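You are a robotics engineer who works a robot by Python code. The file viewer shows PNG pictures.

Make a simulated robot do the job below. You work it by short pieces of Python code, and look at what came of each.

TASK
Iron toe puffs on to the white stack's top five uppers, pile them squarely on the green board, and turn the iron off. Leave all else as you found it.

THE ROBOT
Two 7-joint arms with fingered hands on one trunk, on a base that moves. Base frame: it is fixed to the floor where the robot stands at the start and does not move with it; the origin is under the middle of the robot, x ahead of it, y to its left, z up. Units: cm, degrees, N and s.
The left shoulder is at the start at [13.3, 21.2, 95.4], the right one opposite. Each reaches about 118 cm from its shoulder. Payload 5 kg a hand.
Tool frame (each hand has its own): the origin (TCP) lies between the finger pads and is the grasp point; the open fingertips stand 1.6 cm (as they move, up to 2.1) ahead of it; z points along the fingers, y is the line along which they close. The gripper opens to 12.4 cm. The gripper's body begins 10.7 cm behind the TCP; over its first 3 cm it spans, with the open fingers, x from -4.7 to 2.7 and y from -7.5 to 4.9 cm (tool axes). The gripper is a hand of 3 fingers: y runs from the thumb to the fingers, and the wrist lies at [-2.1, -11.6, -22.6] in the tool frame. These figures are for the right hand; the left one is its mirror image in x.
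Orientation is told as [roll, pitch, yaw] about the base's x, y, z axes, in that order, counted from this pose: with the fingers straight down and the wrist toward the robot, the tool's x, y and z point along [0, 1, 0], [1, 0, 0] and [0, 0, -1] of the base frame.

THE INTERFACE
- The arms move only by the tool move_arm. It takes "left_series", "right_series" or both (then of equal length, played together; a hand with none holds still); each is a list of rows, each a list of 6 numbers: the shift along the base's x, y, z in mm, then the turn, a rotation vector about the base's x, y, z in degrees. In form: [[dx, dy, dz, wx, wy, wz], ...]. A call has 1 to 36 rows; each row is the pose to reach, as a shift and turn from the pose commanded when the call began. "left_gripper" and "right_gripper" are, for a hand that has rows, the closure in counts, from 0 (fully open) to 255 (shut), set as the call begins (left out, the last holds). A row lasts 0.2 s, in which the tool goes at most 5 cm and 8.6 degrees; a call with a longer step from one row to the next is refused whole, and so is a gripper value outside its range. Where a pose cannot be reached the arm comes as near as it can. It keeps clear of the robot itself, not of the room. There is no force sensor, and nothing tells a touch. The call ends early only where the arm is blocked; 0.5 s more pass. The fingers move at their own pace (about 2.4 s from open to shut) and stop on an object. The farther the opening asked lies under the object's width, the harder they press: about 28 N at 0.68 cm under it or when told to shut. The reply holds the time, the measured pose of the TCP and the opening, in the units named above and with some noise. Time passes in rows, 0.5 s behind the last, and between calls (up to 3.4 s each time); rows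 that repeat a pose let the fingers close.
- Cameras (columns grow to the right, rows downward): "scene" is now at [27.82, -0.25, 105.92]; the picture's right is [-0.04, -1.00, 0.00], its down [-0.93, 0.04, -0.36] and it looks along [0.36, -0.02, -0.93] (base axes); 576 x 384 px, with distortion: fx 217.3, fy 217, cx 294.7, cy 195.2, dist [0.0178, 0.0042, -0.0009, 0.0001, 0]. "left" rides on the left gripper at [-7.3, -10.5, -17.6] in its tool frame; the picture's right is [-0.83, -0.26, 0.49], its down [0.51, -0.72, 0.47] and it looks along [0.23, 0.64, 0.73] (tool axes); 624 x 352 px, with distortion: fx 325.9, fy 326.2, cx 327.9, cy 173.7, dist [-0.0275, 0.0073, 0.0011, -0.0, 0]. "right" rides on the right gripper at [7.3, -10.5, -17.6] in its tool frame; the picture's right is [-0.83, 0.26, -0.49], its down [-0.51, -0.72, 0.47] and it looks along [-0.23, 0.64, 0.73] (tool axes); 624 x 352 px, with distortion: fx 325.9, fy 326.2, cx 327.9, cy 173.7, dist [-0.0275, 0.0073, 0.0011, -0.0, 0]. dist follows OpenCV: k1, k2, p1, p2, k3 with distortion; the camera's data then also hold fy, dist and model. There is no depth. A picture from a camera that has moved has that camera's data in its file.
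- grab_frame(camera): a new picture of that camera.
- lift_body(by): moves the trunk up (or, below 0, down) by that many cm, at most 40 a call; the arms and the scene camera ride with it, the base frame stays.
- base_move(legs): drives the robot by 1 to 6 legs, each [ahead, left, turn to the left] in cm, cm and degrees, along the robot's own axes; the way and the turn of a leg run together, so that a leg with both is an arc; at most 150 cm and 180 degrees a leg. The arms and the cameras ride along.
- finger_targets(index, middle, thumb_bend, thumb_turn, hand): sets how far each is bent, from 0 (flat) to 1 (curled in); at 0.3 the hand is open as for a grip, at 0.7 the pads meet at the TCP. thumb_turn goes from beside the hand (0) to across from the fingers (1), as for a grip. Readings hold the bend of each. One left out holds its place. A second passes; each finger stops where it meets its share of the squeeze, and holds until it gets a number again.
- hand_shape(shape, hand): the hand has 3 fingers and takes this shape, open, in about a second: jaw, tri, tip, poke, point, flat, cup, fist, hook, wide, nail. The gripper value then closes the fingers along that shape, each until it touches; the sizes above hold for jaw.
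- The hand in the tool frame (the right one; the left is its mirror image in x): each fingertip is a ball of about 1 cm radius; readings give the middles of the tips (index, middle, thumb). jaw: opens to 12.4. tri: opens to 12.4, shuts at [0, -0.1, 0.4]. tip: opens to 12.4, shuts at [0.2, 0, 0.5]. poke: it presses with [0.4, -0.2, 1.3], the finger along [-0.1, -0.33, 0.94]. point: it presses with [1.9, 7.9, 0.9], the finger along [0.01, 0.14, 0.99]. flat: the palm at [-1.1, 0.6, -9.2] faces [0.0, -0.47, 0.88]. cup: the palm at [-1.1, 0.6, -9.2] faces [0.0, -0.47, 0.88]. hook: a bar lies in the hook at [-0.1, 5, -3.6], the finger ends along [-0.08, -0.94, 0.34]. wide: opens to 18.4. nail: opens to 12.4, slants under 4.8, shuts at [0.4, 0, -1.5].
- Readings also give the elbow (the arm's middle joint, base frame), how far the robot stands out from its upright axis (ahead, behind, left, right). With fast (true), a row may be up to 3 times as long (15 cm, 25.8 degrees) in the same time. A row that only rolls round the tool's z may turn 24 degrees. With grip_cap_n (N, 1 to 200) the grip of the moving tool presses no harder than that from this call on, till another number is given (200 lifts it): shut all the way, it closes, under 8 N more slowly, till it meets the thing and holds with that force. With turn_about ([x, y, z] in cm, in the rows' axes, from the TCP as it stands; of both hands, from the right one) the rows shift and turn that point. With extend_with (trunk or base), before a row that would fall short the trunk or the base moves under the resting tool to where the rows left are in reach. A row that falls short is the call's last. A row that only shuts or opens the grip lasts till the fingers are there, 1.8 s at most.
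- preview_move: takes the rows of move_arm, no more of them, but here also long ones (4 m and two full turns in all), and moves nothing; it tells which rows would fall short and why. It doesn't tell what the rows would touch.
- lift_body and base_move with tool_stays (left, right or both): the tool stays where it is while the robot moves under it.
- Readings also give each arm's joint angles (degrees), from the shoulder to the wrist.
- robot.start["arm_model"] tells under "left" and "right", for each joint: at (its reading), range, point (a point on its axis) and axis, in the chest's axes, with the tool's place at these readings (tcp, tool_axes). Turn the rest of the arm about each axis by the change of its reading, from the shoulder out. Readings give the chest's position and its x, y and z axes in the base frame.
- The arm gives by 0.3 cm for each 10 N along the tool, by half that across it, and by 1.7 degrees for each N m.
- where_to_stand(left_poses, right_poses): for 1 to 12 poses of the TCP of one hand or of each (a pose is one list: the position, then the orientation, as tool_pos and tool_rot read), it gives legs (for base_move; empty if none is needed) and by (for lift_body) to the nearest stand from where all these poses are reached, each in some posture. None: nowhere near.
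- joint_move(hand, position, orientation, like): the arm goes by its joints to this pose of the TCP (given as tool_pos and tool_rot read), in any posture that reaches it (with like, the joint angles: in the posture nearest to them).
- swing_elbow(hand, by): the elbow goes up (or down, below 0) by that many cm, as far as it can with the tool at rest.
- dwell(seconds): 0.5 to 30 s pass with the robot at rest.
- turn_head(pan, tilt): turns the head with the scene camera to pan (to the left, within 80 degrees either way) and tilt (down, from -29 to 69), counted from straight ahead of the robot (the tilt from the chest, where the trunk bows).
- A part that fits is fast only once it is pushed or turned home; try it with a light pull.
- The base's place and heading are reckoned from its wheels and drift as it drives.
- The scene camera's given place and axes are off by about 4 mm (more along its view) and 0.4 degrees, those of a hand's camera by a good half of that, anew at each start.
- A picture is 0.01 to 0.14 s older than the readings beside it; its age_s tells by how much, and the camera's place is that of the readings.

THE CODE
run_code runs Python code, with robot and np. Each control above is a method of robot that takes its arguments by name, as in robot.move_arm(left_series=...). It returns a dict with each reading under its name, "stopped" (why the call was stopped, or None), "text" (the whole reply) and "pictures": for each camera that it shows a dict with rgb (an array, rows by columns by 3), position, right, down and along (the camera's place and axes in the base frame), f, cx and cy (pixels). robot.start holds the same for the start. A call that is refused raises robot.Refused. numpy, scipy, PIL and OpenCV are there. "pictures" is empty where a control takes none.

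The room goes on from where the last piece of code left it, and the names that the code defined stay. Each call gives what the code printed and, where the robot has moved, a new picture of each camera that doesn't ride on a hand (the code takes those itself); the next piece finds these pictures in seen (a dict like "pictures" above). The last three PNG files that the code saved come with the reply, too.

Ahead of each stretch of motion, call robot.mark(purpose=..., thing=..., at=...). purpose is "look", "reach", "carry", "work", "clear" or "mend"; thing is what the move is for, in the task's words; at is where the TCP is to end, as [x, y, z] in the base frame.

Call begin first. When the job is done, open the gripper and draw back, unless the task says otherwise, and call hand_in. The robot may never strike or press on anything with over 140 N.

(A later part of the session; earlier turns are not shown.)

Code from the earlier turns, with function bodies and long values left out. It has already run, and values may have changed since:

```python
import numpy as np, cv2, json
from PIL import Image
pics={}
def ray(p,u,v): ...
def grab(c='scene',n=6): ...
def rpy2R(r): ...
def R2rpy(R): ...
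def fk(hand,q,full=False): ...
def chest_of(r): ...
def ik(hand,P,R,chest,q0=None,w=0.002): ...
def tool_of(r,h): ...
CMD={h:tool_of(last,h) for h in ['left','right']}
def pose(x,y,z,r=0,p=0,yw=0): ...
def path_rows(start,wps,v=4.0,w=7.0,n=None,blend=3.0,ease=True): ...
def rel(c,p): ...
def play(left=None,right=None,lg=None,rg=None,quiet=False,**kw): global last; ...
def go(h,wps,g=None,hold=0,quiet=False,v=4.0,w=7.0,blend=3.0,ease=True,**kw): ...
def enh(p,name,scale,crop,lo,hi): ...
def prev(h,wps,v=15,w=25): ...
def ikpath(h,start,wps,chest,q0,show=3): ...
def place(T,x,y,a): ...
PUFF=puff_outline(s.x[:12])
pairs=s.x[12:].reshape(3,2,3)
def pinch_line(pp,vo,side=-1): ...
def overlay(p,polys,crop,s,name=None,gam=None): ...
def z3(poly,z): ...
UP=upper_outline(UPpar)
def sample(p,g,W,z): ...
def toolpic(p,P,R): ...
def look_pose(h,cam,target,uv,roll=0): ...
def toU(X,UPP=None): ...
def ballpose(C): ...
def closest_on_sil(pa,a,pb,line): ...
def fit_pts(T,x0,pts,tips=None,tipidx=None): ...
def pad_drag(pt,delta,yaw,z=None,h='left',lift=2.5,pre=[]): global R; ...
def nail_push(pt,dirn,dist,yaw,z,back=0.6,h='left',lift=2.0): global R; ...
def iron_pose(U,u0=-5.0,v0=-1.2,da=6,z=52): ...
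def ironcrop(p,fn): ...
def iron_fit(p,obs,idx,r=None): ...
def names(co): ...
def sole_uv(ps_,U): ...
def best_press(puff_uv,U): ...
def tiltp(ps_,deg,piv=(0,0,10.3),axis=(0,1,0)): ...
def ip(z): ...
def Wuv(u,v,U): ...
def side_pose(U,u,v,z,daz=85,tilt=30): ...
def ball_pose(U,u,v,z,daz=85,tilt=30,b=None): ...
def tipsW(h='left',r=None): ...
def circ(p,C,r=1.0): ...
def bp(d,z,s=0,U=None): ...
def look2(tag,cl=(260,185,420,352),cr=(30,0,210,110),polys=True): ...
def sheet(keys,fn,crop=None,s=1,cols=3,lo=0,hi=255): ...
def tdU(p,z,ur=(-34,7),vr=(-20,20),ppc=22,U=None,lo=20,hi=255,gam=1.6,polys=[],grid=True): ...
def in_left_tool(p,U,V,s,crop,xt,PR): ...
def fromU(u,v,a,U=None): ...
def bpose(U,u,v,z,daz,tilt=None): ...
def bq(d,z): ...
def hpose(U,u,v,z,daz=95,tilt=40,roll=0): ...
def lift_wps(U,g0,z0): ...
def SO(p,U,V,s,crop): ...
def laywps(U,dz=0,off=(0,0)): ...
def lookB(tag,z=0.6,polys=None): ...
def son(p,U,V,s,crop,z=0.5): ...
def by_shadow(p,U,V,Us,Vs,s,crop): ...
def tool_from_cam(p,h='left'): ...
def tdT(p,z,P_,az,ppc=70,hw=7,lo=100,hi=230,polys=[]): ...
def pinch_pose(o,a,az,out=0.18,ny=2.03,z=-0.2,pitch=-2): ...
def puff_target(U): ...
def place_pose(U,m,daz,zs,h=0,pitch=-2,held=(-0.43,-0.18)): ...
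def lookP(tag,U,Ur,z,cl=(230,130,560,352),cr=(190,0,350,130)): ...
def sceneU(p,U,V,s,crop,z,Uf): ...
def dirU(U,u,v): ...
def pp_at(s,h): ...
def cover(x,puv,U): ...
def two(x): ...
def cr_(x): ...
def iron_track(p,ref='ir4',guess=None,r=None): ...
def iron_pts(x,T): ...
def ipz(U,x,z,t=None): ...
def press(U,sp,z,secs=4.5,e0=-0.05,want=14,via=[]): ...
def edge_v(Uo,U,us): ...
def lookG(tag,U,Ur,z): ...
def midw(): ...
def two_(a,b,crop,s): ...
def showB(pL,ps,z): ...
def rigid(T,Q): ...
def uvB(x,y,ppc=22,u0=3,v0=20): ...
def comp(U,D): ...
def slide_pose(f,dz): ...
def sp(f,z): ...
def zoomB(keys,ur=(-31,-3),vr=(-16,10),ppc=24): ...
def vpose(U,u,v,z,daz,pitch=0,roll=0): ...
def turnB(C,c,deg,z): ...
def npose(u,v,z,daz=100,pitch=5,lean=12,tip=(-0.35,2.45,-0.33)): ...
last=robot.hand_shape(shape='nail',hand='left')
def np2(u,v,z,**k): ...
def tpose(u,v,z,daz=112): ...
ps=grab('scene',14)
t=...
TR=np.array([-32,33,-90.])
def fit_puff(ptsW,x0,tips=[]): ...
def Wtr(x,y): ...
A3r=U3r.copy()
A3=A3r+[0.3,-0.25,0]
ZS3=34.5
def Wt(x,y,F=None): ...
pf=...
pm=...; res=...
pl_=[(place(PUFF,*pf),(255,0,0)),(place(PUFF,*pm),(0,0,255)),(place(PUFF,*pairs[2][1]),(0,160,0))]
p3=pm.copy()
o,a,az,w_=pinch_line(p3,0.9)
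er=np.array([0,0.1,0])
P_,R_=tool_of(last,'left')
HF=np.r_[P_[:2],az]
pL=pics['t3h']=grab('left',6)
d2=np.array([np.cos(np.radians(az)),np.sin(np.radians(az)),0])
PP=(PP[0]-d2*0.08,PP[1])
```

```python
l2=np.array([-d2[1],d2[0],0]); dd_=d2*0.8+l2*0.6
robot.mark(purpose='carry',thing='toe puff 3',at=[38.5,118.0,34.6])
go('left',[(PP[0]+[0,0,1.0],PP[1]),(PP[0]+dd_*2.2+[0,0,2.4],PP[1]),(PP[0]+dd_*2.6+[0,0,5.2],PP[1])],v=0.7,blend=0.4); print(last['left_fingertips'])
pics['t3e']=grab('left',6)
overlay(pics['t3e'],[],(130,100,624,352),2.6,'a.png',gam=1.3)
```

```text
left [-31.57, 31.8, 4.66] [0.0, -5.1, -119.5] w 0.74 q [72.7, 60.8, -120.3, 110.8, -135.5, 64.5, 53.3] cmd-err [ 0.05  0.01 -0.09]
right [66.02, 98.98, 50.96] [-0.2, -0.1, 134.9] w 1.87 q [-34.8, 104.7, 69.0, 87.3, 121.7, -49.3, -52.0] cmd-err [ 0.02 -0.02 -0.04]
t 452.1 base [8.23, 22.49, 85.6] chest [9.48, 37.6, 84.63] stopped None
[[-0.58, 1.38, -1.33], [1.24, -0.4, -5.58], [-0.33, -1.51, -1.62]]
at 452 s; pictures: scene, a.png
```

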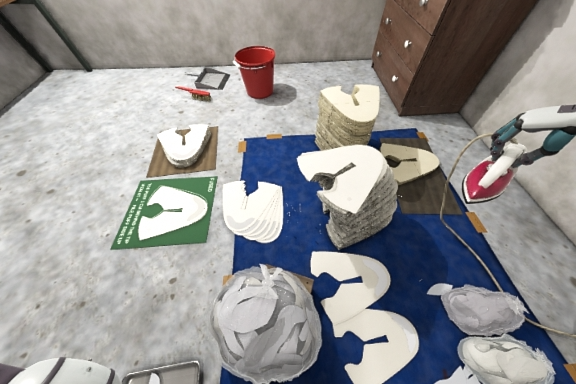

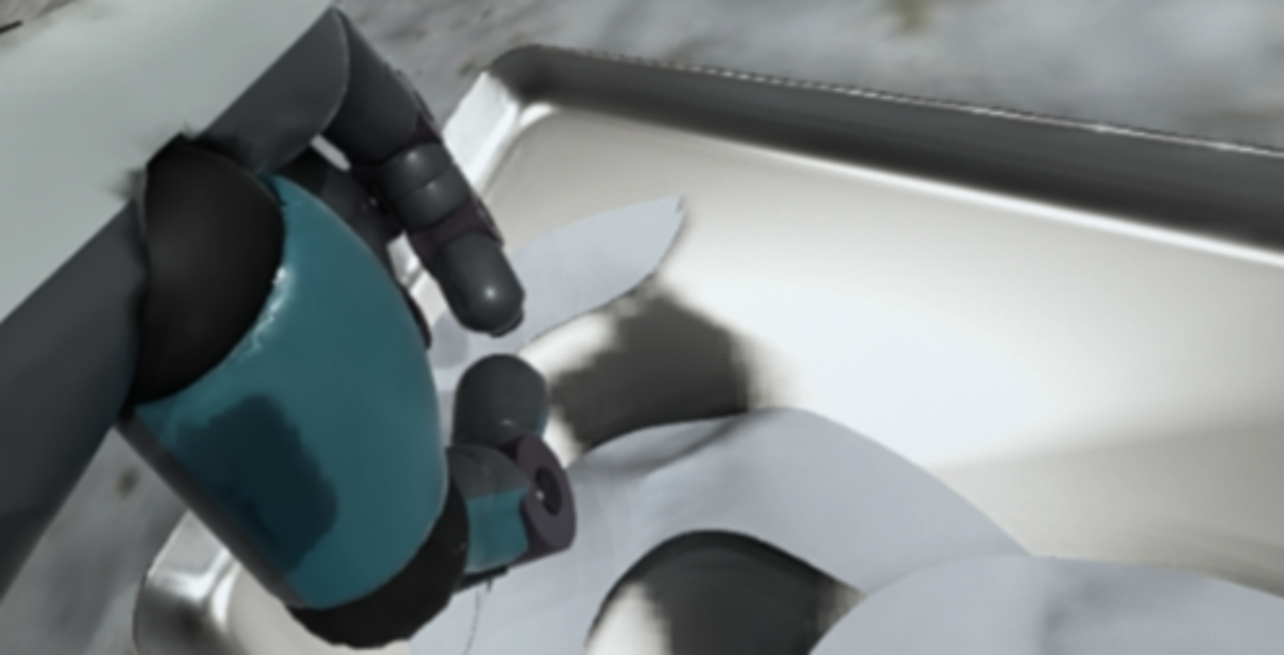

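```python
pL=pics['t3e']=grab('left',20)
Image.fromarray(tdU(pL,0.25,ur=(-15,11),vr=(-11,11),ppc=44,U=TR,polys=[(place(PUFF,*pm),(0,0,255)),(place(PUFF,*pf),(255,0,0))],lo=60,hi=230,gam=1.3)).save('a.png')
enh(pL,'b.png',4.5,(300,220,624,352),110,215)
print(pL['position'],toU(pL['position'],TR))
```

```text
[-32.08  45.78  21.25] [-12.78  -0.08  21.25]
at 452 s; pictures: a.png, b.png
```

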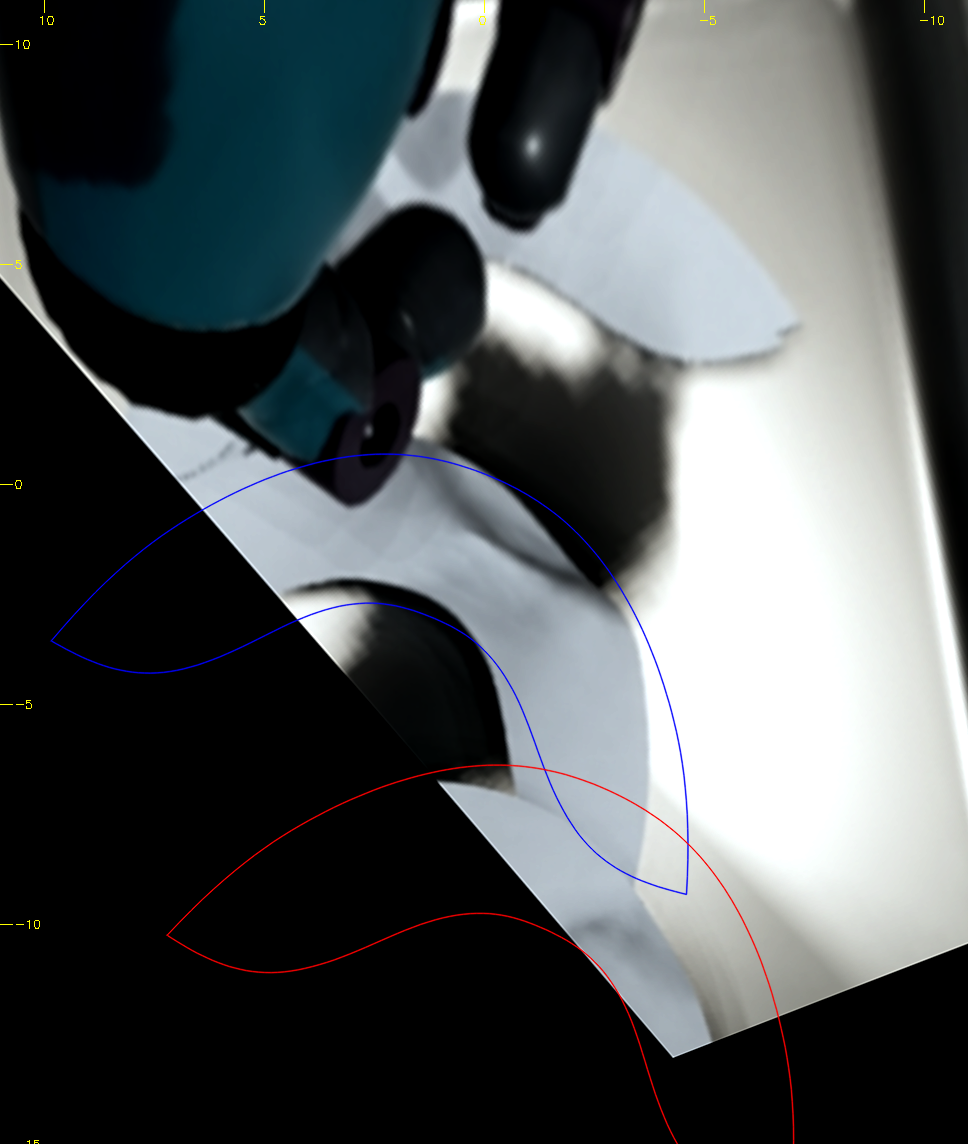

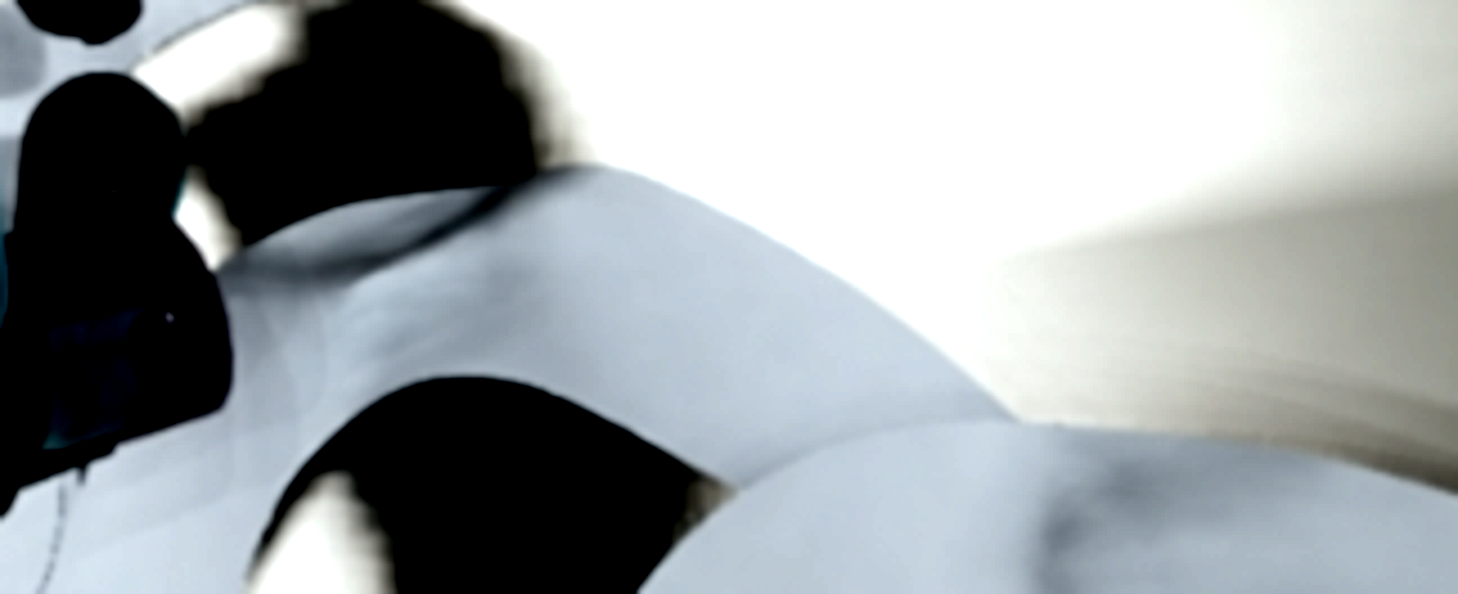

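```python
def line_pose(o_,a_,out,ny,z,pitch):
    o_=Wuv(*o_,TR); a_=Wuv(*a_,TR); az_=np.degrees(np.arctan2(*(o_-a_)[::-1])); return pinch_pose(o_,a_,az_,out=out,ny=ny,z=z,pitch=pitch),o_,a_,az_
for o_,a_ in [((-3.2,-3.25),(-4.2,-0.25)),((0.9,1.9),(-2.35,2.3))]:
    P_,_,_,az_=line_pose(o_,a_,0.6,2.22,-0.2,-2)
    print(np.round(P_[0],1),round(az_),prev('left',[(P_[0]+[0,0,4],P_[1]),P_])[:250])
    ikpath('left',CMD['left'],[(P_[0]+[0,0,4],P_[1]),P_],chest_of(last),np.array(last['left_joint angles']),show=20)
for yw in (-8,53):
    w=[pose(-35,42,15,0,-2,-115),pose(-38,68,30,0,-2,-68),pose(-22,92,46,0,-2,-30),pose(8,105,49,0,-2,min(yw,25)-15),pose(38.5,118,35,0,-2,yw)]
    print(yw,prev('left',w)[:260])
```

```text
[-33.7  36.6  -0.2] -162 2 rows: every row is in reach
0 [-32.  33.   5.] [   0.   -5. -126.] [  74.   60. -122.  111. -139.   68.   51.] err 0.0 0.0 dq 4 el [-50.  54.  58.]
6 [-34.  37.  -0.] [   0.   -2. -162.] [  75.   52. -131.  105. -157.   77.   37.] err 0.0 0.0 dq 5 el [-46.  56.  54.]
[-29.8  33.7  -0.2] -97 2 rows: every row is in reach
0 [-31.  32.   4.] [  -0.   -4. -112.] [  73.   62. -118.  110. -132.   60.   55.] err 0.0 0.0 dq 4 el [-52.  53.  60.]
3 [-30.  34.  -0.] [  0.  -2. -97.] [  70.   60. -115.  103. -123.   49.   57.] err 0.0 0.0 dq 6 el [-51.  52.  58.]
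-8 10 rows: left hand would fall short: row 10 (row 10: the arm is stretched; short by 1.7 cm and 1.0 degrees; no clear posture reaches the last pose from here; it does with the base 10.0 cm ahead and 0.0 to the left; it does with the tool turned by [30.0, -4.0, 
53 10 rows: left hand would fall short: row 10 (row 10: joint 5, 7 at its end (1 is at the shoulder); short by 3.6 cm and 5.0 degrees; another posture of the arm reaches the last pose; with extend_with the robot looks for a place from which the rows are in reach)
at 452 s; pictures: scene
```

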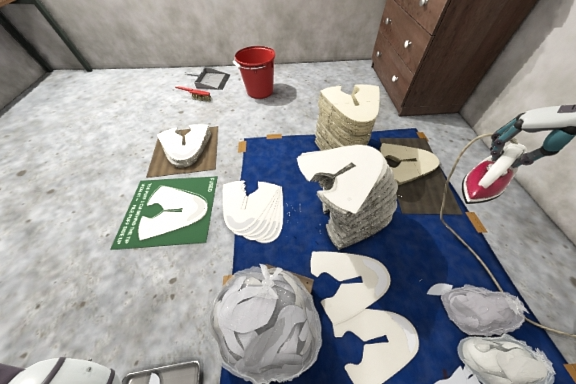

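```python
for m_,dz_ in [((-1.75,0.3),5),((-1.8,0.8),9),((-1.8,1.0),13),((-3.0,-3.4),-44),((-2.6,-3.0),-38)]:
    hv=place_pose(A3,m_,dz_,ZS3,0.3); yw=R2rpy(hv[1])[2]
    w=[pose(-35,42,15,0,-2,-105),pose(-38,68,30,0,-2,-60),pose(-22,92,46,0,-2,-20),pose(8,105,49,0,-2,min(yw,30)-15),(hv[0]+[-6,-2,6],hv[1]),hv]
    rows=path_rows(CMD['left'],w,v=7,w=10,ease=False)
    print(dz_,np.round(hv[0],1),round(yw),robot.preview_move(left_series=[rel(CMD['left'],p) for p in rows])['text'].split('\n')[0][:200])
```

```text
5 [ 38.1 118.9  34.5] 43 every row is in reach
9 [ 37.7 119.3  34.5] 47 every row is in reach
13 [ 37.5 119.4  34.5] 51 every row is in reach
-44 [ 39.7 115.2  34.5] -6 every row is in reach
-38 [ 39.8 115.8  34.5] 0 every row is in reach
at 452 s; pictures: scene
```

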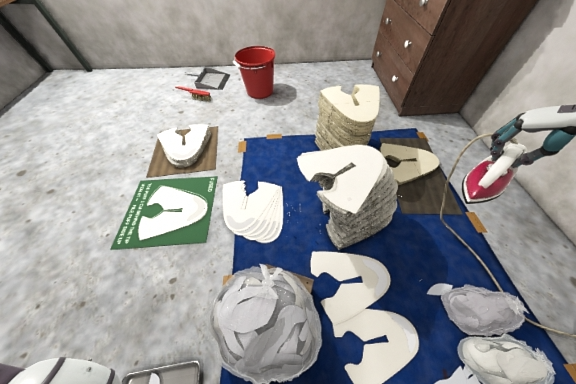

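```python
PP,o,a,az=line_pose((0.85,1.6),(-2.35,2.25),0.68,2.3,-0.2,-2); print(PP[0],az)
robot.mark(purpose='mend',thing='toe puff 3 (pinch it at its raised edges)',at=[float(v) for v in np.round(PP[0],1)])
go('left',[(PP[0]+[0,0,2.2],PP[1])],g=183,v=1.4,w=4,hold=1)
P_,R_=tool_of(last,'left'); HF=np.r_[P_[:2],az]; pL=pics['t3h']=grab('left',12); print(last['left_fingertips'],toU(o,HF),toU(a,HF))
Image.fromarray(tdT(pL,0.4,P_,az,lo=40,hi=240)).save('a.png'); enh(pL,'b.png',5,(280,180,520,352),60,225)
```

```text
[-29.93  33.71  -0.2 ] -101.48199135474806
left [-29.85, 33.71, 2.0] [0.1, -2.0, -101.5] w 3.57 q [70.4, 61.9, -114.5, 106.5, -127.0, 53.1, 57.0] cmd-err [0.08 0.   0.  ]
right [66.02, 98.98, 50.97] [-0.2, -0.1, 134.9] w 1.87 q [-34.8, 104.6, 69.0, 87.3, 121.8, -49.3, -52.0] cmd-err [ 0.02 -0.02 -0.03]
t 453.8 base [8.23, 22.49, 85.6] chest [9.48, 37.6, 84.63] stopped None
[[-0.35, 2.83, -1.5], [1.24, -0.4, -5.58], [-0.28, -2.74, -1.7]] [ 1.64 -0.23] [-1.63 -0.23]
at 454 s; pictures: scene, a.png, b.png
```

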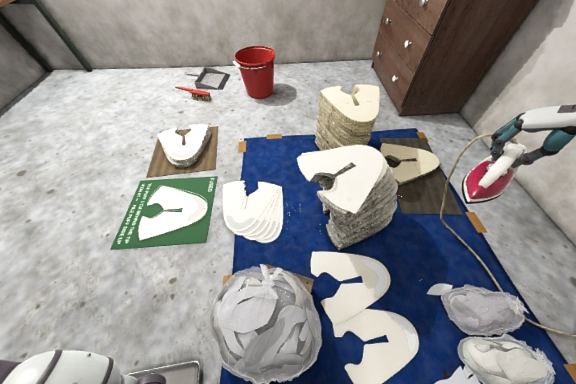

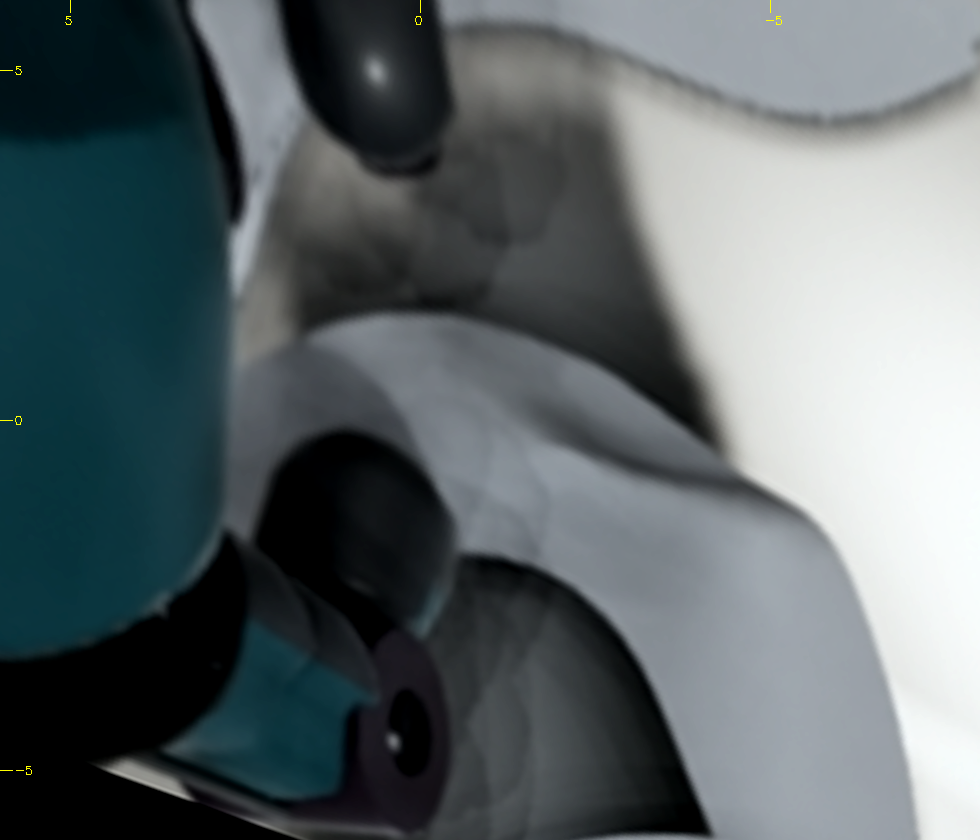

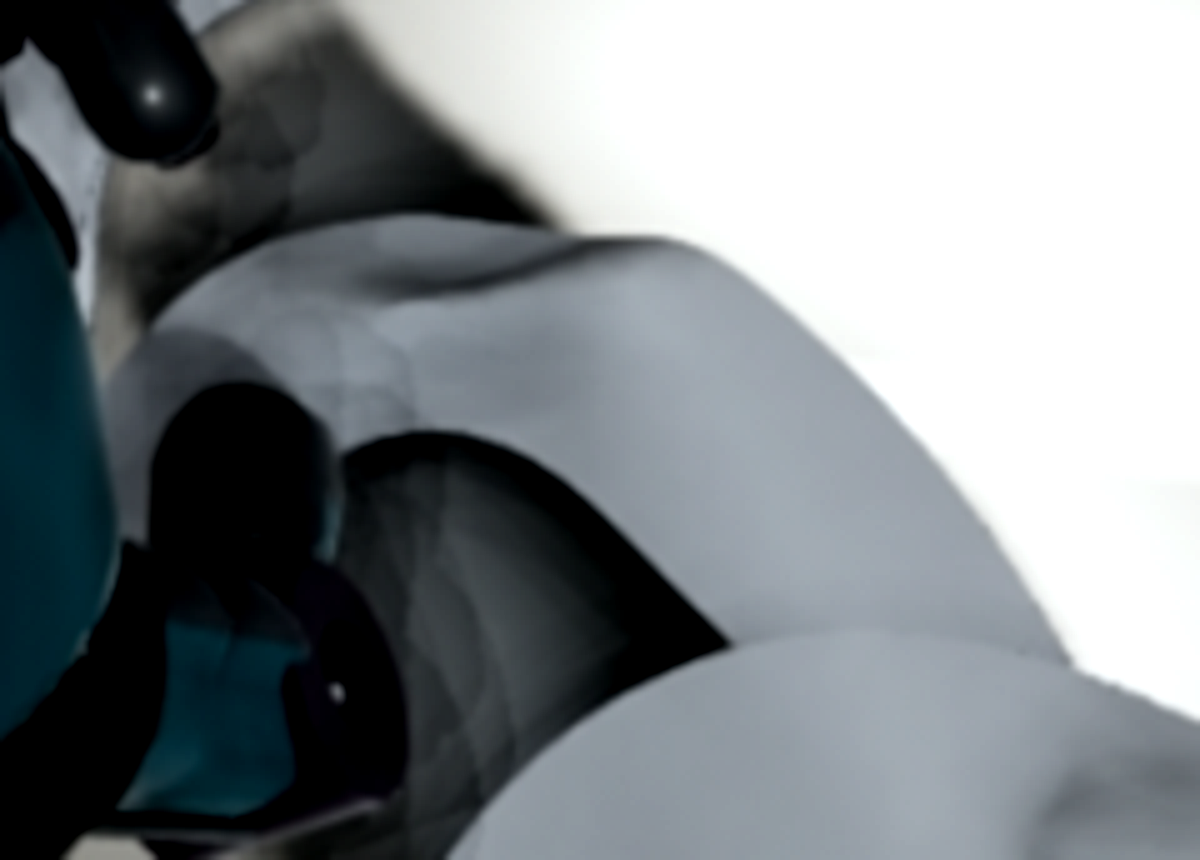

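```python
d2=np.array([np.cos(np.radians(az)),np.sin(np.radians(az)),0]); PP=(PP[0]-d2*0.17,PP[1]); PP[0][2]=-0.25
go('left',[PP],v=0.8,hold=2); print(last['left_fingertips'])
pics['t3c']=grab('left',3)
go('left',[PP],g=243,hold=3,grip_cap_n=5); print(last['left_fingertips'])
pics['t3d']=grab('left',6)
sheet(['t3c','t3d'],'a.png',(280,165,460,300),5,2,40,230)
```

```text
left [-29.93, 33.92, -0.1] [-0.1, -1.8, -101.5] w 3.58 q [70.6, 59.9, -115.4, 103.3, -126.1, 51.4, 56.4] cmd-err [-0.03  0.05  0.15]
right [66.03, 98.98, 50.96] [-0.2, -0.1, 134.9] w 1.87 q [-34.8, 104.6, 69.0, 87.3, 121.7, -49.4, -52.0] cmd-err [ 0.03 -0.02 -0.04]
t 455.5 base [8.23, 22.49, 85.6] chest [9.51, 37.61, 84.57] stopped None
[[-0.5, 2.66, -1.47], [1.24, -0.4, -5.58], [-0.28, -2.74, -1.7]]
left [-29.91, 33.95, -0.16] [-0.1, -1.9, -101.5] w 1.04 q [70.6, 59.7, -115.4, 103.0, -125.9, 51.5, 56.3] cmd-err [-0.01  0.08  0.09]
right [66.03, 98.98, 50.96] [-0.2, -0.1, 134.9] w 1.87 q [-34.8, 104.6, 69.0, 87.3, 121.7, -49.4, -52.0] cmd-err [ 0.03 -0.02 -0.04]
t 456.8 base [8.23, 22.49, 85.6] chest [9.5, 37.61, 84.57] stopped None
[[-0.54, 1.05, -1.58], [1.26, -0.5, -6.13], [-0.27, -1.85, -1.8]]
at 457 s; pictures: scene, a.png
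```

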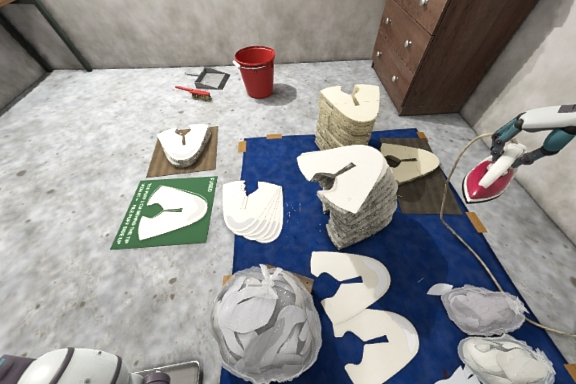

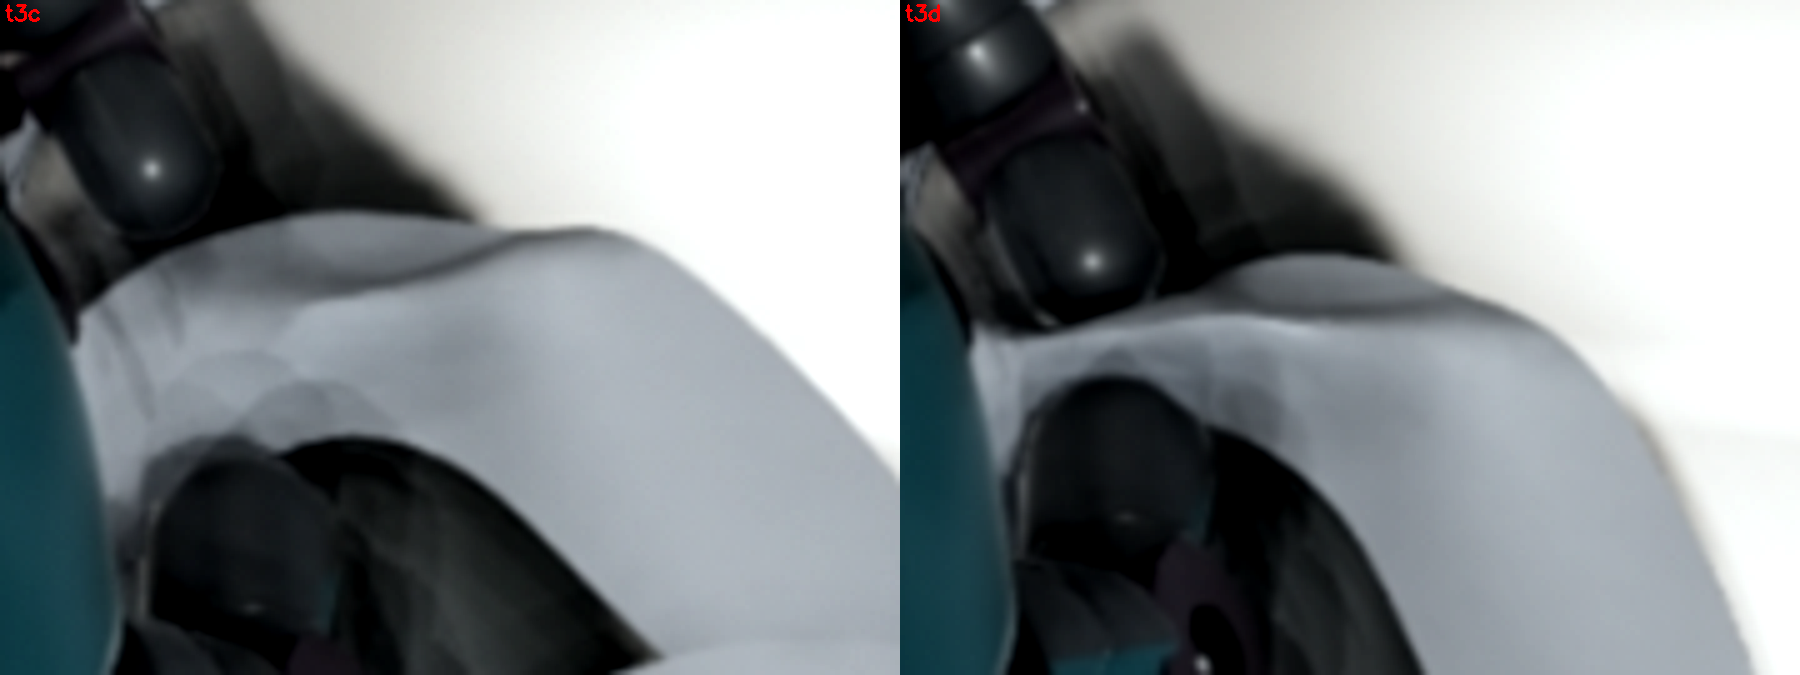

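```python
robot.mark(purpose='carry',thing='toe puff 3',at=[37.7,119.3,34.6])
rows=path_rows(CMD['left'],[(PP[0]+[0,0,0.5],PP[1])],v=0.22); rows+=path_rows(rows[-1],[(PP[0]+d2*0.6+[0,0,2.5],PP[1]),(PP[0]+d2*0.6+[0,0,6],PP[1])],v=0.8,blend=0.5)
play(left=rows); print(last['left_fingertips'])
pics['t3e']=grab('left',6)
overlay(pics['t3e'],[],(130,60,624,352),2.6,'a.png',gam=1.3)
```

```text
left [-29.95, 33.42, 5.68] [0.2, -2.0, -101.6] w 0.0 q [71.1, 65.8, -114.5, 112.5, -129.0, 55.3, 58.4] cmd-err [ 0.07  0.13 -0.07]
right [66.02, 98.99, 50.97] [-0.2, -0.1, 134.9] w 1.87 q [-34.8, 104.6, 69.0, 87.3, 121.7, -49.4, -52.0] cmd-err [ 0.02 -0.01 -0.03]
t 459.9 base [8.23, 22.49, 85.6] chest [9.48, 37.62, 84.57] stopped None
[[-0.59, 0.66, -1.39], [1.17, -0.4, -5.81], [-0.25, -1.44, -1.56]]
at 460 s; pictures: scene, a.png
```

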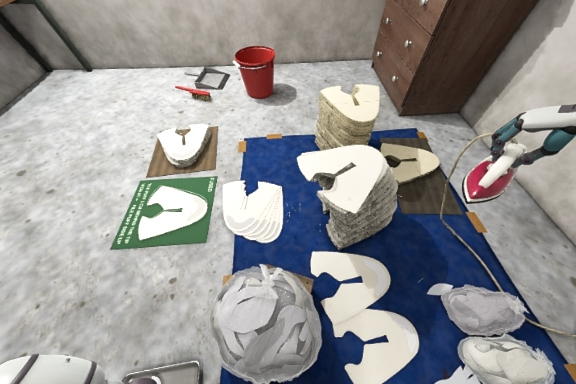

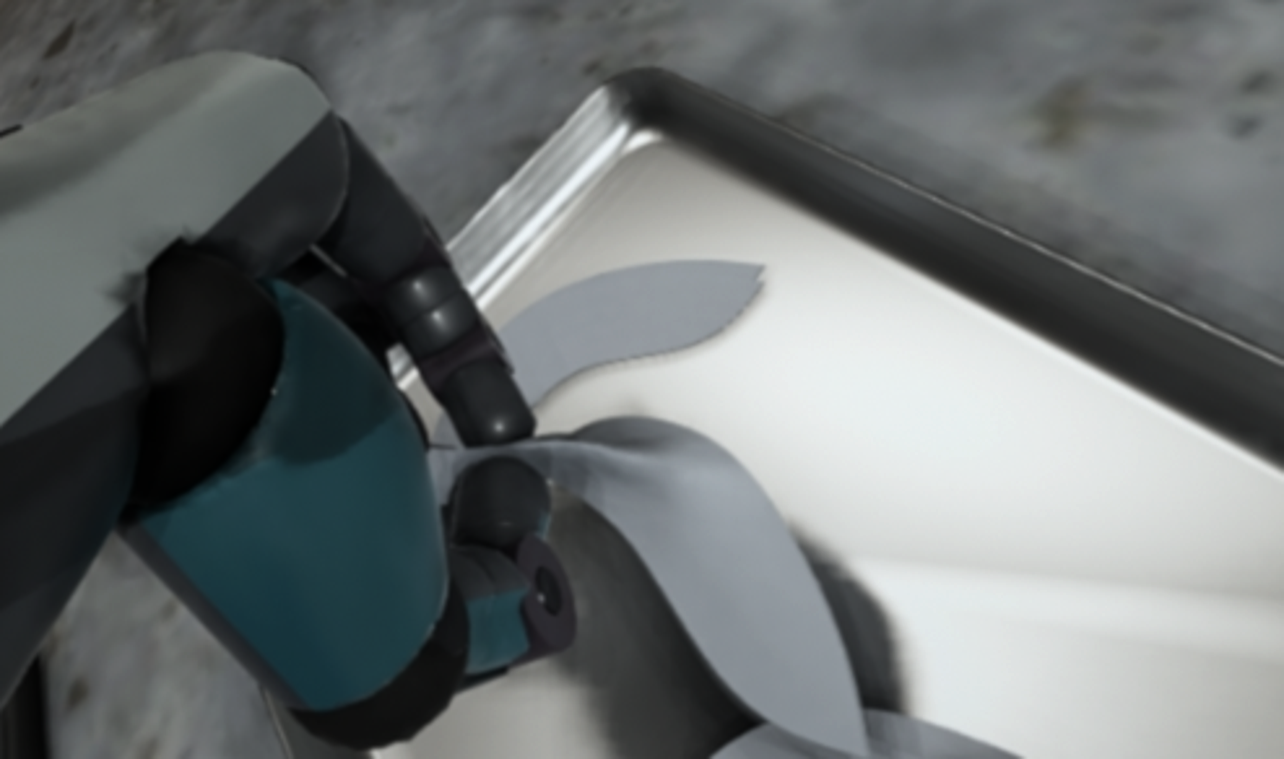

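```python
m3=(-1.9,0.8); daz3=13
hov=place_pose(A3,m3,daz3,ZS3,4.0,held=(-0.42,-0.39)); print(hov[0],R2rpy(hov[1]))
wps=[pose(-31.5,36,13,0,-2,-100),pose(-38,68,30,0,-2,-58),pose(-22,92,46,0,-2,-18),pose(8,106,49,0,-2,18),(hov[0]+[-6,-3,6],hov[1]),hov]
rows=path_rows(CMD['left'],wps,v=4.6,w=6.5,blend=6)
t=robot.preview_move(left_series=[rel(CMD['left'],p) for p in rows[::2]+[place_pose(A3,m3,daz3,ZS3,0)]])['text']; print(len(rows),t[:300]); assert t.startswith('every')
play(left=rows); print(last['left_fingertips'])
lookP('31',A3,A3r,ZS3,cl=(130,100,560,352),cr=(180,0,350,130)); ps=grab('scene',14); pics['sp31']=ps
```

```text
[ 37.73 119.34  38.18] [ 0.   -2.   50.65]
34 left hand would fall short: row 17, 18 (row 17: joint 5, 7 at its end (1 is at the shoulder); short by 2.1 cm and 2.0 degrees; another posture of the arm reaches the last pose; with extend_with the robot looks for a place from which the rows are in reach)
left fingertips at the last pose, as now ben
Traceback (most recent call last):
  File "code222", line 5, in <module>
    t=robot.preview_move(left_series=[rel(CMD['left'],p) for p in rows[::2]+[place_pose(A3,m3,daz3,ZS3,0)]])['text']; print(len(rows),t[:300]); assert t.startswith('every')
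                                                                                                                                                       ~~~~~~~~~~~~^^^^^^^^^
AssertionError
at 460 s; pictures: scene
```

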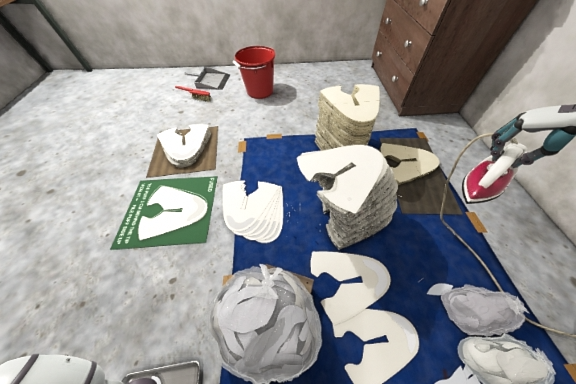

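```python
def tryp(w,ex=[],v=4.6,ww=6.5):
    rows=path_rows(CMD['left'],w,v=v,w=ww,blend=6)
    rr_=(rows if len(rows)+len(ex)<=36 else rows[::2][:-1]+[rows[-1]])+ex
    return len(rows),robot.preview_move(left_series=[rel(CMD['left'],p) for p in rr_])['text'].split('\n')[0][:130]
fin=[place_pose(A3,m3,daz3,ZS3,0),place_pose(A3,m3,daz3+5,ZS3,0)]
opts={'a':[pose(-31.5,36,13,0,-2,-100),pose(-38,68,30,0,-2,-60),pose(-22,92,46,0,-2,-20),pose(8,105,49,0,-2,15),(hov[0]+[-6,-2,6],hov[1]),hov],
'b':[pose(-31.5,36,13,0,-2,-100),pose(-38,68,30,0,-2,-50),pose(-24,94,44,0,-8,10),pose(6,108,48,0,-10,45),(hov[0]+[-6,-3,6],hov[1]),hov],
'c':[pose(-31.5,36,13,0,-2,-100),pose(-40,70,28,0,-2,-40),pose(-28,96,42,0,-15,30),pose(6,108,48,0,-15,50),(hov[0]+[-6,-3,6],hov[1]),hov],
'd':[pose(-31.5,36,13,0,-2,-100),pose(-38,68,30,0,-2,-68),pose(-22,92,46,0,-2,-35),pose(10,106,49,0,-2,-5),place_pose(A3,m3,daz3-22,ZS3,9),hov]}
for k,w in opts.items(): print(k,tryp(w,fin))
ikpath('left',CMD['left'],opts['a']+fin,chest_of(last),np.array(last['left_joint angles']),show=5)
```

```text
a (34, 'left hand would fall short: row 33, 34, 36 (row 33: joint 5, 7 at its end (1 is at the shoulder); short by 2.1 cm and 2.0 degrees;')
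b (36, 'left hand would fall short: row 18, 20 (row 18: joint 5, 7 at its end (1 is at the shoulder); short by 4.9 cm and 2.0 degrees; ano')
c (40, 'left hand would fall short: row 20, 22 (row 20: joint 5, 7 at its end (1 is at the shoulder); short by 6.1 cm and 3.0 degrees; ano')
d (37, 'left hand would fall short: row 19, 21 (row 19: joint 5, 7 at its end (1 is at the shoulder); short by 0.4 cm and 2.0 degrees; ano')
0 [-31.  35.  10.] [   0.   -2. -101.] [  74.   71. -114.  119. -127.   58.   57.] err 0.0 0.0 dq 6 el [-55.  51.  66.]
5 [-35.  55.  23.] [  0.  -2. -76.] [  90.   87. -100.  120.  -90.   67.   45.] err 0.0 0.0 dq 7 el [-59.  48.  78.]
10 [-33.  75.  35.] [  0.  -2. -48.] [103.  84. -87. 109. -66.  77.  61.] err 0.0 0.0 dq 7 el [-58.  52.  78.]
15 [-20.  93.  46.] [  0.  -2. -18.] [115.  71. -80. 103. -60.  71.  98.] err 0.0 0.0 dq 8 el [-54.  61.  76.]
20 [  2. 102.  48.] [-0. -2.  8.] [121.  52. -83. 102. -80.  52. 145.] err 0.0 0.0 dq 10 el [-44.  74.  74.]
25 [ 24. 113.  46.] [-0. -2. 39.] [  89.    5.  -30.   85. -146.   81.  169.] err 0.0 0.0 dq 14 el [-11.  75.  49.]
30 [ 38. 119.  34.] [-0. -2. 56.] [  94.  -13.  -24.   51. -161.   59.  169.] err 1.4 7.8 dq 3 el [ 3. 75. 53.]
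at 460 s; pictures: scene
```

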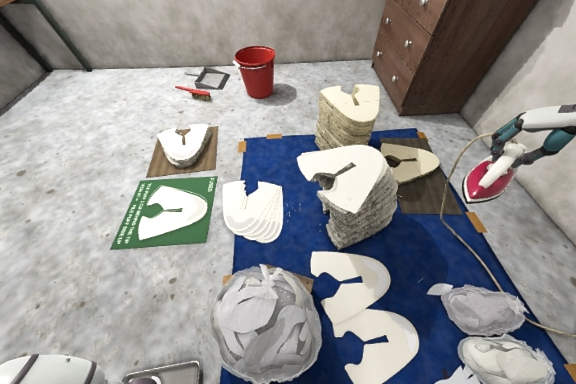

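```python
pL=pics['t3e']; P_,R_=tool_of(last,'left'); c_=P_+R_@[-0.42,-0.39,-0.5]
d=ray(pL,462.7,349); oo=pL['position']; b_=(c_-oo)@d
for L in (9.6,10.0):
    h2=L*L-(np.linalg.norm(c_-oo)**2-b_*b_)
    for s in (-1,1):
        X=oo+d*(b_+s*np.sqrt(max(h2,0))); q=toU(X,np.r_[c_[:2],az]); print(L,np.round(q,1),'az %.0f'%np.degrees(np.arctan2(q[1],q[0])),'template %.0f'%np.degrees(np.arctan2(-7.77-0.8,-7.17+1.9)))
ch=chest_of(last); q0=np.array(last['left_joint angles'])
for yw in (50,60):
  for r_,p_ in [(0,-2),(10,-2),(-10,-2),(0,-14),(0,10)]:
    s=ik('left',hov[0]-[0,0,3.7],rpy2R([r_,p_,yw]),ch,[94,-5,-30,55,-150,60,165]); s2=ik('left',hov[0]-[0,0,3.7],rpy2R([r_,p_,yw]),ch,[110,10,-70,55,60,-50,0])
    print(yw,r_,p_,np.round(s[0]),'%.1f %.1f'%s[1:],'|',np.round(s2[0]),'%.1f %.1f'%s2[1:])
```

```text
9.6 [-8.2 -4.9  7.4] az -149 template -122
9.6 [-7.2 -4.1  1.4] az -151 template -122
10.0 [-8.3 -5.   8.4] az -149 template -122
10.0 [-7.1 -3.9  0.3] az -151 template -122
50 0 -2 [  94.  -13.  -26.   52. -161.   60.  169.] 0.6 3.3 | [109.   1. -72.  54.  45. -49.  19.] 0.0 0.0
50 10 -2 [  96.  -11.  -34.   51. -161.   58.  169.] 1.4 7.8 | [110.  -0. -75.  56.  34. -53.  24.] 0.0 0.0
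50 -10 -2 [  93.  -14.  -20.   51. -158.   61.  169.] 0.0 0.0 | [108.   1. -68.  51.  58. -46.  11.] 0.0 0.0
50 0 -14 [  86.  -10.  -27.   62. -161.   50.  169.] 0.4 2.2 | [102.   5. -65.  63.  31. -41.  23.] 0.0 0.0
50 0 10 [ 105.  -17.  -26.   33. -161.   65.  169.] 0.8 3.2 | [114.  -7. -73.  39.  56. -57.  10.] 0.0 0.0
60 0 -2 [  94.  -14.  -22.   49. -161.   58.  169.] 2.1 11.2 | [108.   0. -71.  56.  36. -53.  33.] 0.0 0.0
60 10 -2 [  97.  -12.  -30.   46. -161.   57.  169.] 3.0 15.5 | [110.  -2. -75.  55.  28. -58.  36.] 0.0 0.0
60 -10 -2 [  92.  -16.  -14.   51. -161.   59.  169.] 1.3 6.8 | [107.   2. -68.  55.  45. -48.  28.] 0.0 0.0
60 0 -14 [  86.  -11.  -22.   61. -161.   48.  169.] 1.7 10.1 | [100.   3. -63.  65.  18. -47.  37.] 0.0 0.0
60 0 10 [ 113.  -20.  -19.   15. -161.   57.  169.] 3.0 9.1 | [114.  -6. -74.  41.  51. -59.  23.] 0.0 0.0
at 460 s; pictures: none, as the robot has not moved
```

```python
from scipy.interpolate import CubicSpline,PchipInterpolator
daz3=20; hov=place_pose(A3,m3,daz3,ZS3,5.5,held=(-0.42,-0.39))
def fkW(q): p_,R_=fk('left',q); return ch[1]@p_+ch[0],ch[1]@R_
qa=ik('left',*pose(-32,38,15,0,-2,-98),ch,q0)[0]
qe=ik('left',hov[0]+[-7,-3,5],hov[1],ch,[110,10,-70,62,45,-50,20])[0]; print(np.round(qa),np.round(qe))
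for qm in ([95,72,-95,100,-45,12,50],[100,70,-90,95,-30,5,45]):
    Q=PchipInterpolator([0,0.5,1],np.array([qa,qm,qe]))(np.linspace(0,1,11)); W=[fkW(q) for q in Q]
    for p_ in W: print(np.round(p_[0]),np.round(R2rpy(p_[1])),'tilt %.0f'%np.degrees(np.arccos(-p_[1][2,2])))
    print(tryp(W+[hov],[place_pose(A3,m3,daz3,ZS3,0),place_pose(A3,m3,daz3+8,ZS3,0)],ww=7.5))
```

```text
[  77.   78. -112.  124. -123.   61.   54.] [111.  13. -69.  78.  41. -64.  34.]
[-32.  38.  15.] [ -0.  -2. -98.] tilt 2
[-30.  44.  13.] [  2.  -1. -82.] tilt 2
[-27.  53.  13.] [  6.   2. -65.] tilt 7
[-24.  64.  13.] [ 14.   4. -46.] tilt 15
[-23.  78.  15.] [ 23.   5. -26.] tilt 24
[-23.  92.  20.] [32.  2. -6.] tilt 32
[-23. 106.  25.] [39. -5. 14.] tilt 39
[-17. 117.  31.] [ 39. -14.  31.] tilt 41
[ -6. 124.  35.] [ 29. -20.  47.] tilt 35
[ 11. 125.  39.] [ 14. -15.  58.] tilt 21
[ 31. 116.  45.] [-0. -2. 58.] tilt 2
(38, 'every row is in reach')
[-32.  38.  15.] [ -0.  -2. -98.] tilt 2
[-29.  48.  13.] [  4.   1. -77.] tilt 4
[-26.  62.  13.] [ 12.   5. -55.] tilt 13
[-24.  77.  16.] [ 23.   6. -33.] tilt 24
[-24.  93.  21.] [ 34.   4. -11.] tilt 34
[-26. 106.  28.] [42. -3.  9.] tilt 42
[-26. 117.  34.] [ 43. -11.  27.] tilt 45
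[-20. 125.  38.] [ 38. -19.  42.] tilt 41
[ -8. 128.  40.] [ 25. -20.  55.] tilt 32
[ 10. 126.  41.] [ 12. -14.  61.] tilt 18
[ 31. 116.  45.] [-0. -2. 58.] tilt 2
(39, 'every row is in reach')
at 460 s; pictures: scene
```

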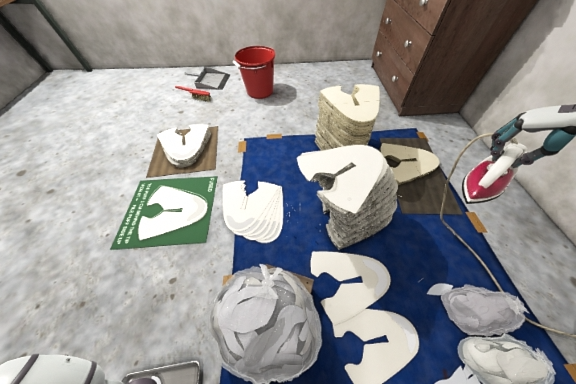

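```python
wps=[pose(-32,38,15,0,-2,-98),pose(-35,62,18,12,5,-55),pose(-33,90,24,32,4,-12),pose(-28,108,33,42,-5,14),pose(-10,119,44,28,-18,48),pose(12,119,48,12,-12,58),(hov[0]+[-7,-2,5],hov[1]),hov]
r_=tryp(wps,[place_pose(A3,m3,daz3,ZS3,0),place_pose(A3,m3,daz3+8,ZS3,0)],ww=7.5); print(r_); assert r_[1].startswith('every')
robot.mark(purpose='carry',thing='toe puff 3',at=[37.7,119.3,34.6])
go('left',wps,v=4.6,w=7.5,blend=6); print(last['left_fingertips'])
lookP('31',A3,A3r,ZS3,cl=(130,100,560,352),cr=(180,0,350,130)); ps=grab('scene',14); pics['sp31']=ps
```

```text
(37, 'every row is in reach')
left [37.7, 119.52, 39.52] [0.1, -1.9, 57.7] w 0.0 q [134.3, 0.5, -115.5, 59.6, 68.1, -35.8, 51.2] cmd-err [ 0.04  0.19 -0.16]
right [66.0, 98.98, 51.0] [-0.2, -0.1, 134.9] w 1.86 q [-34.9, 104.7, 68.9, 87.3, 121.8, -49.3, -52.1] cmd-err [ 0.   -0.02  0.  ]
t 469.4 base [8.22, 22.49, 85.6] chest [9.49, 37.65, 84.64] stopped None
[[-0.59, 0.66, -1.39], [1.17, -0.4, -5.81], [-0.25, -1.44, -1.56]]
at 470 s; pictures: scene, b.png, a.png
```

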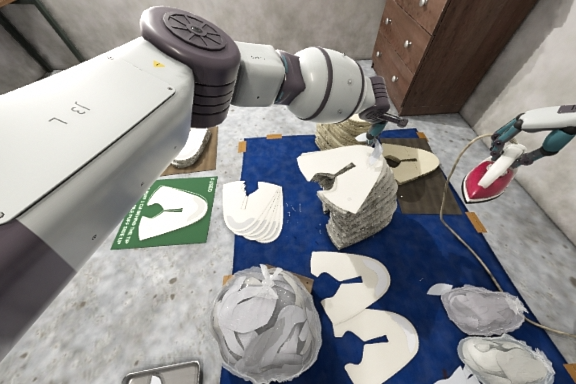

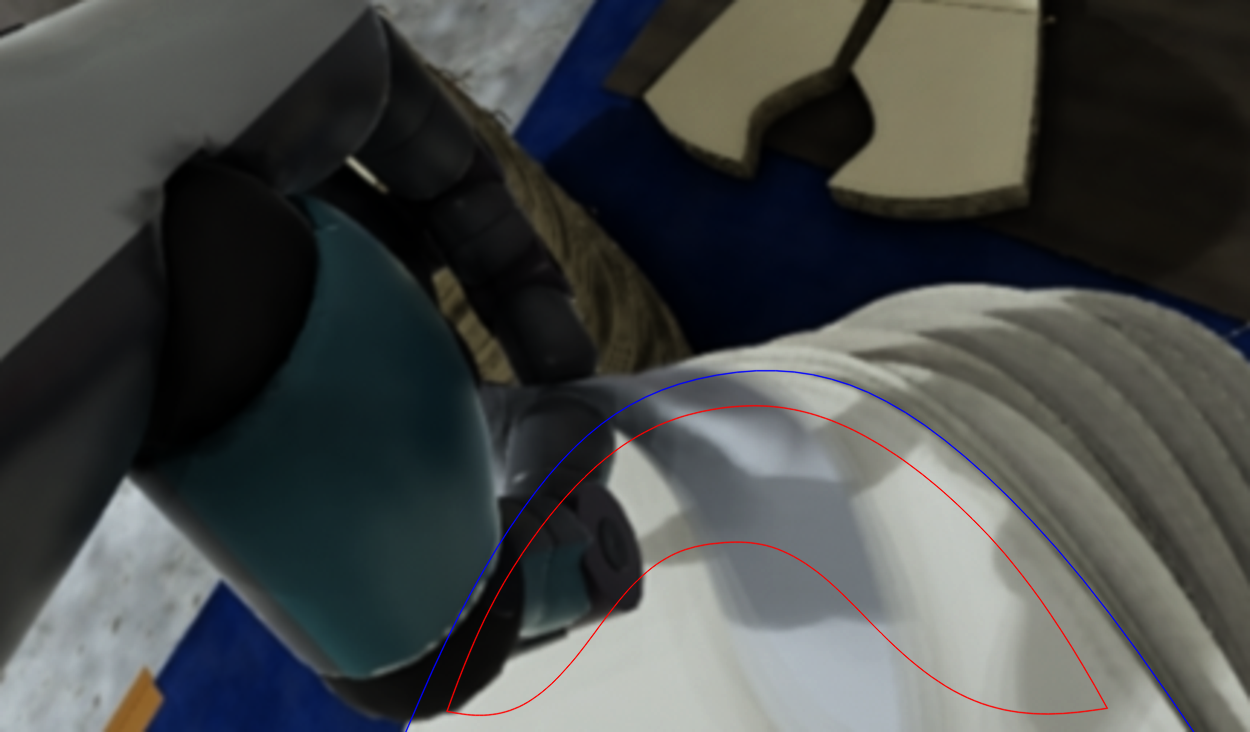

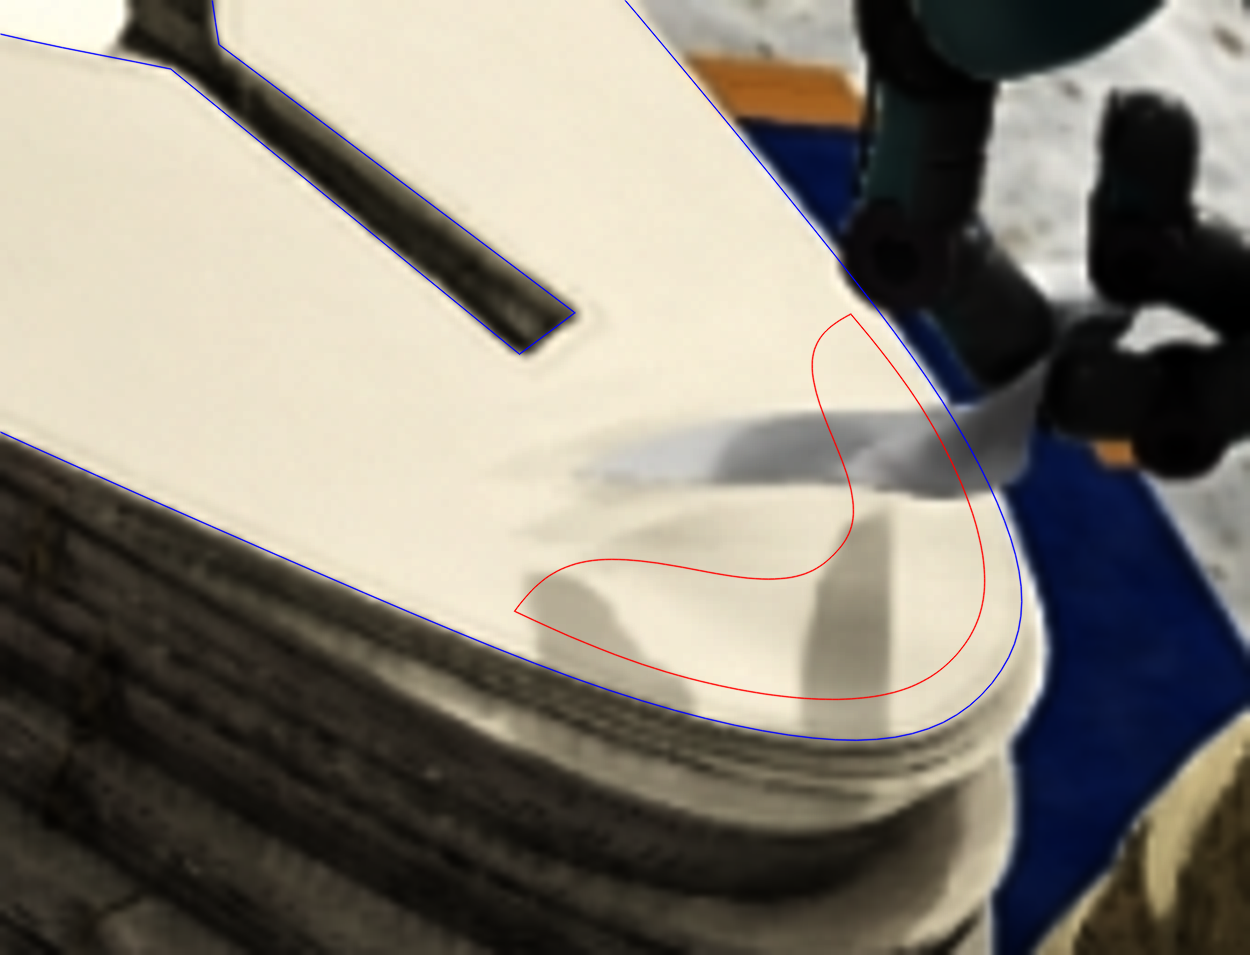

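```python
pL=pics['p31']=grab('left',6); pr=pics['rp31']=grab('right',8); ps=pics['sp31']=grab('scene',20)
q=dict(ps); q['cx']=ps['cx']+2.5; q['cy']=ps['cy']+0.9
overlay(q,[(z3(place(UP,*A3),ZS3),(0,0,255)),(z3(place(PUFF,*puff_target(A3)),ZS3+0.1),(255,0,0))],(340,115,405,180),16,'c.png',gam=1.6)
overlay(pr,[],(240,0,370,100),10,'a.png',gam=1.2)
overlay(pL,[],(130,180,520,352),3.4,'b.png',gam=1.0)
```

```text
at 470 s; pictures: c.png, a.png, b.png
```

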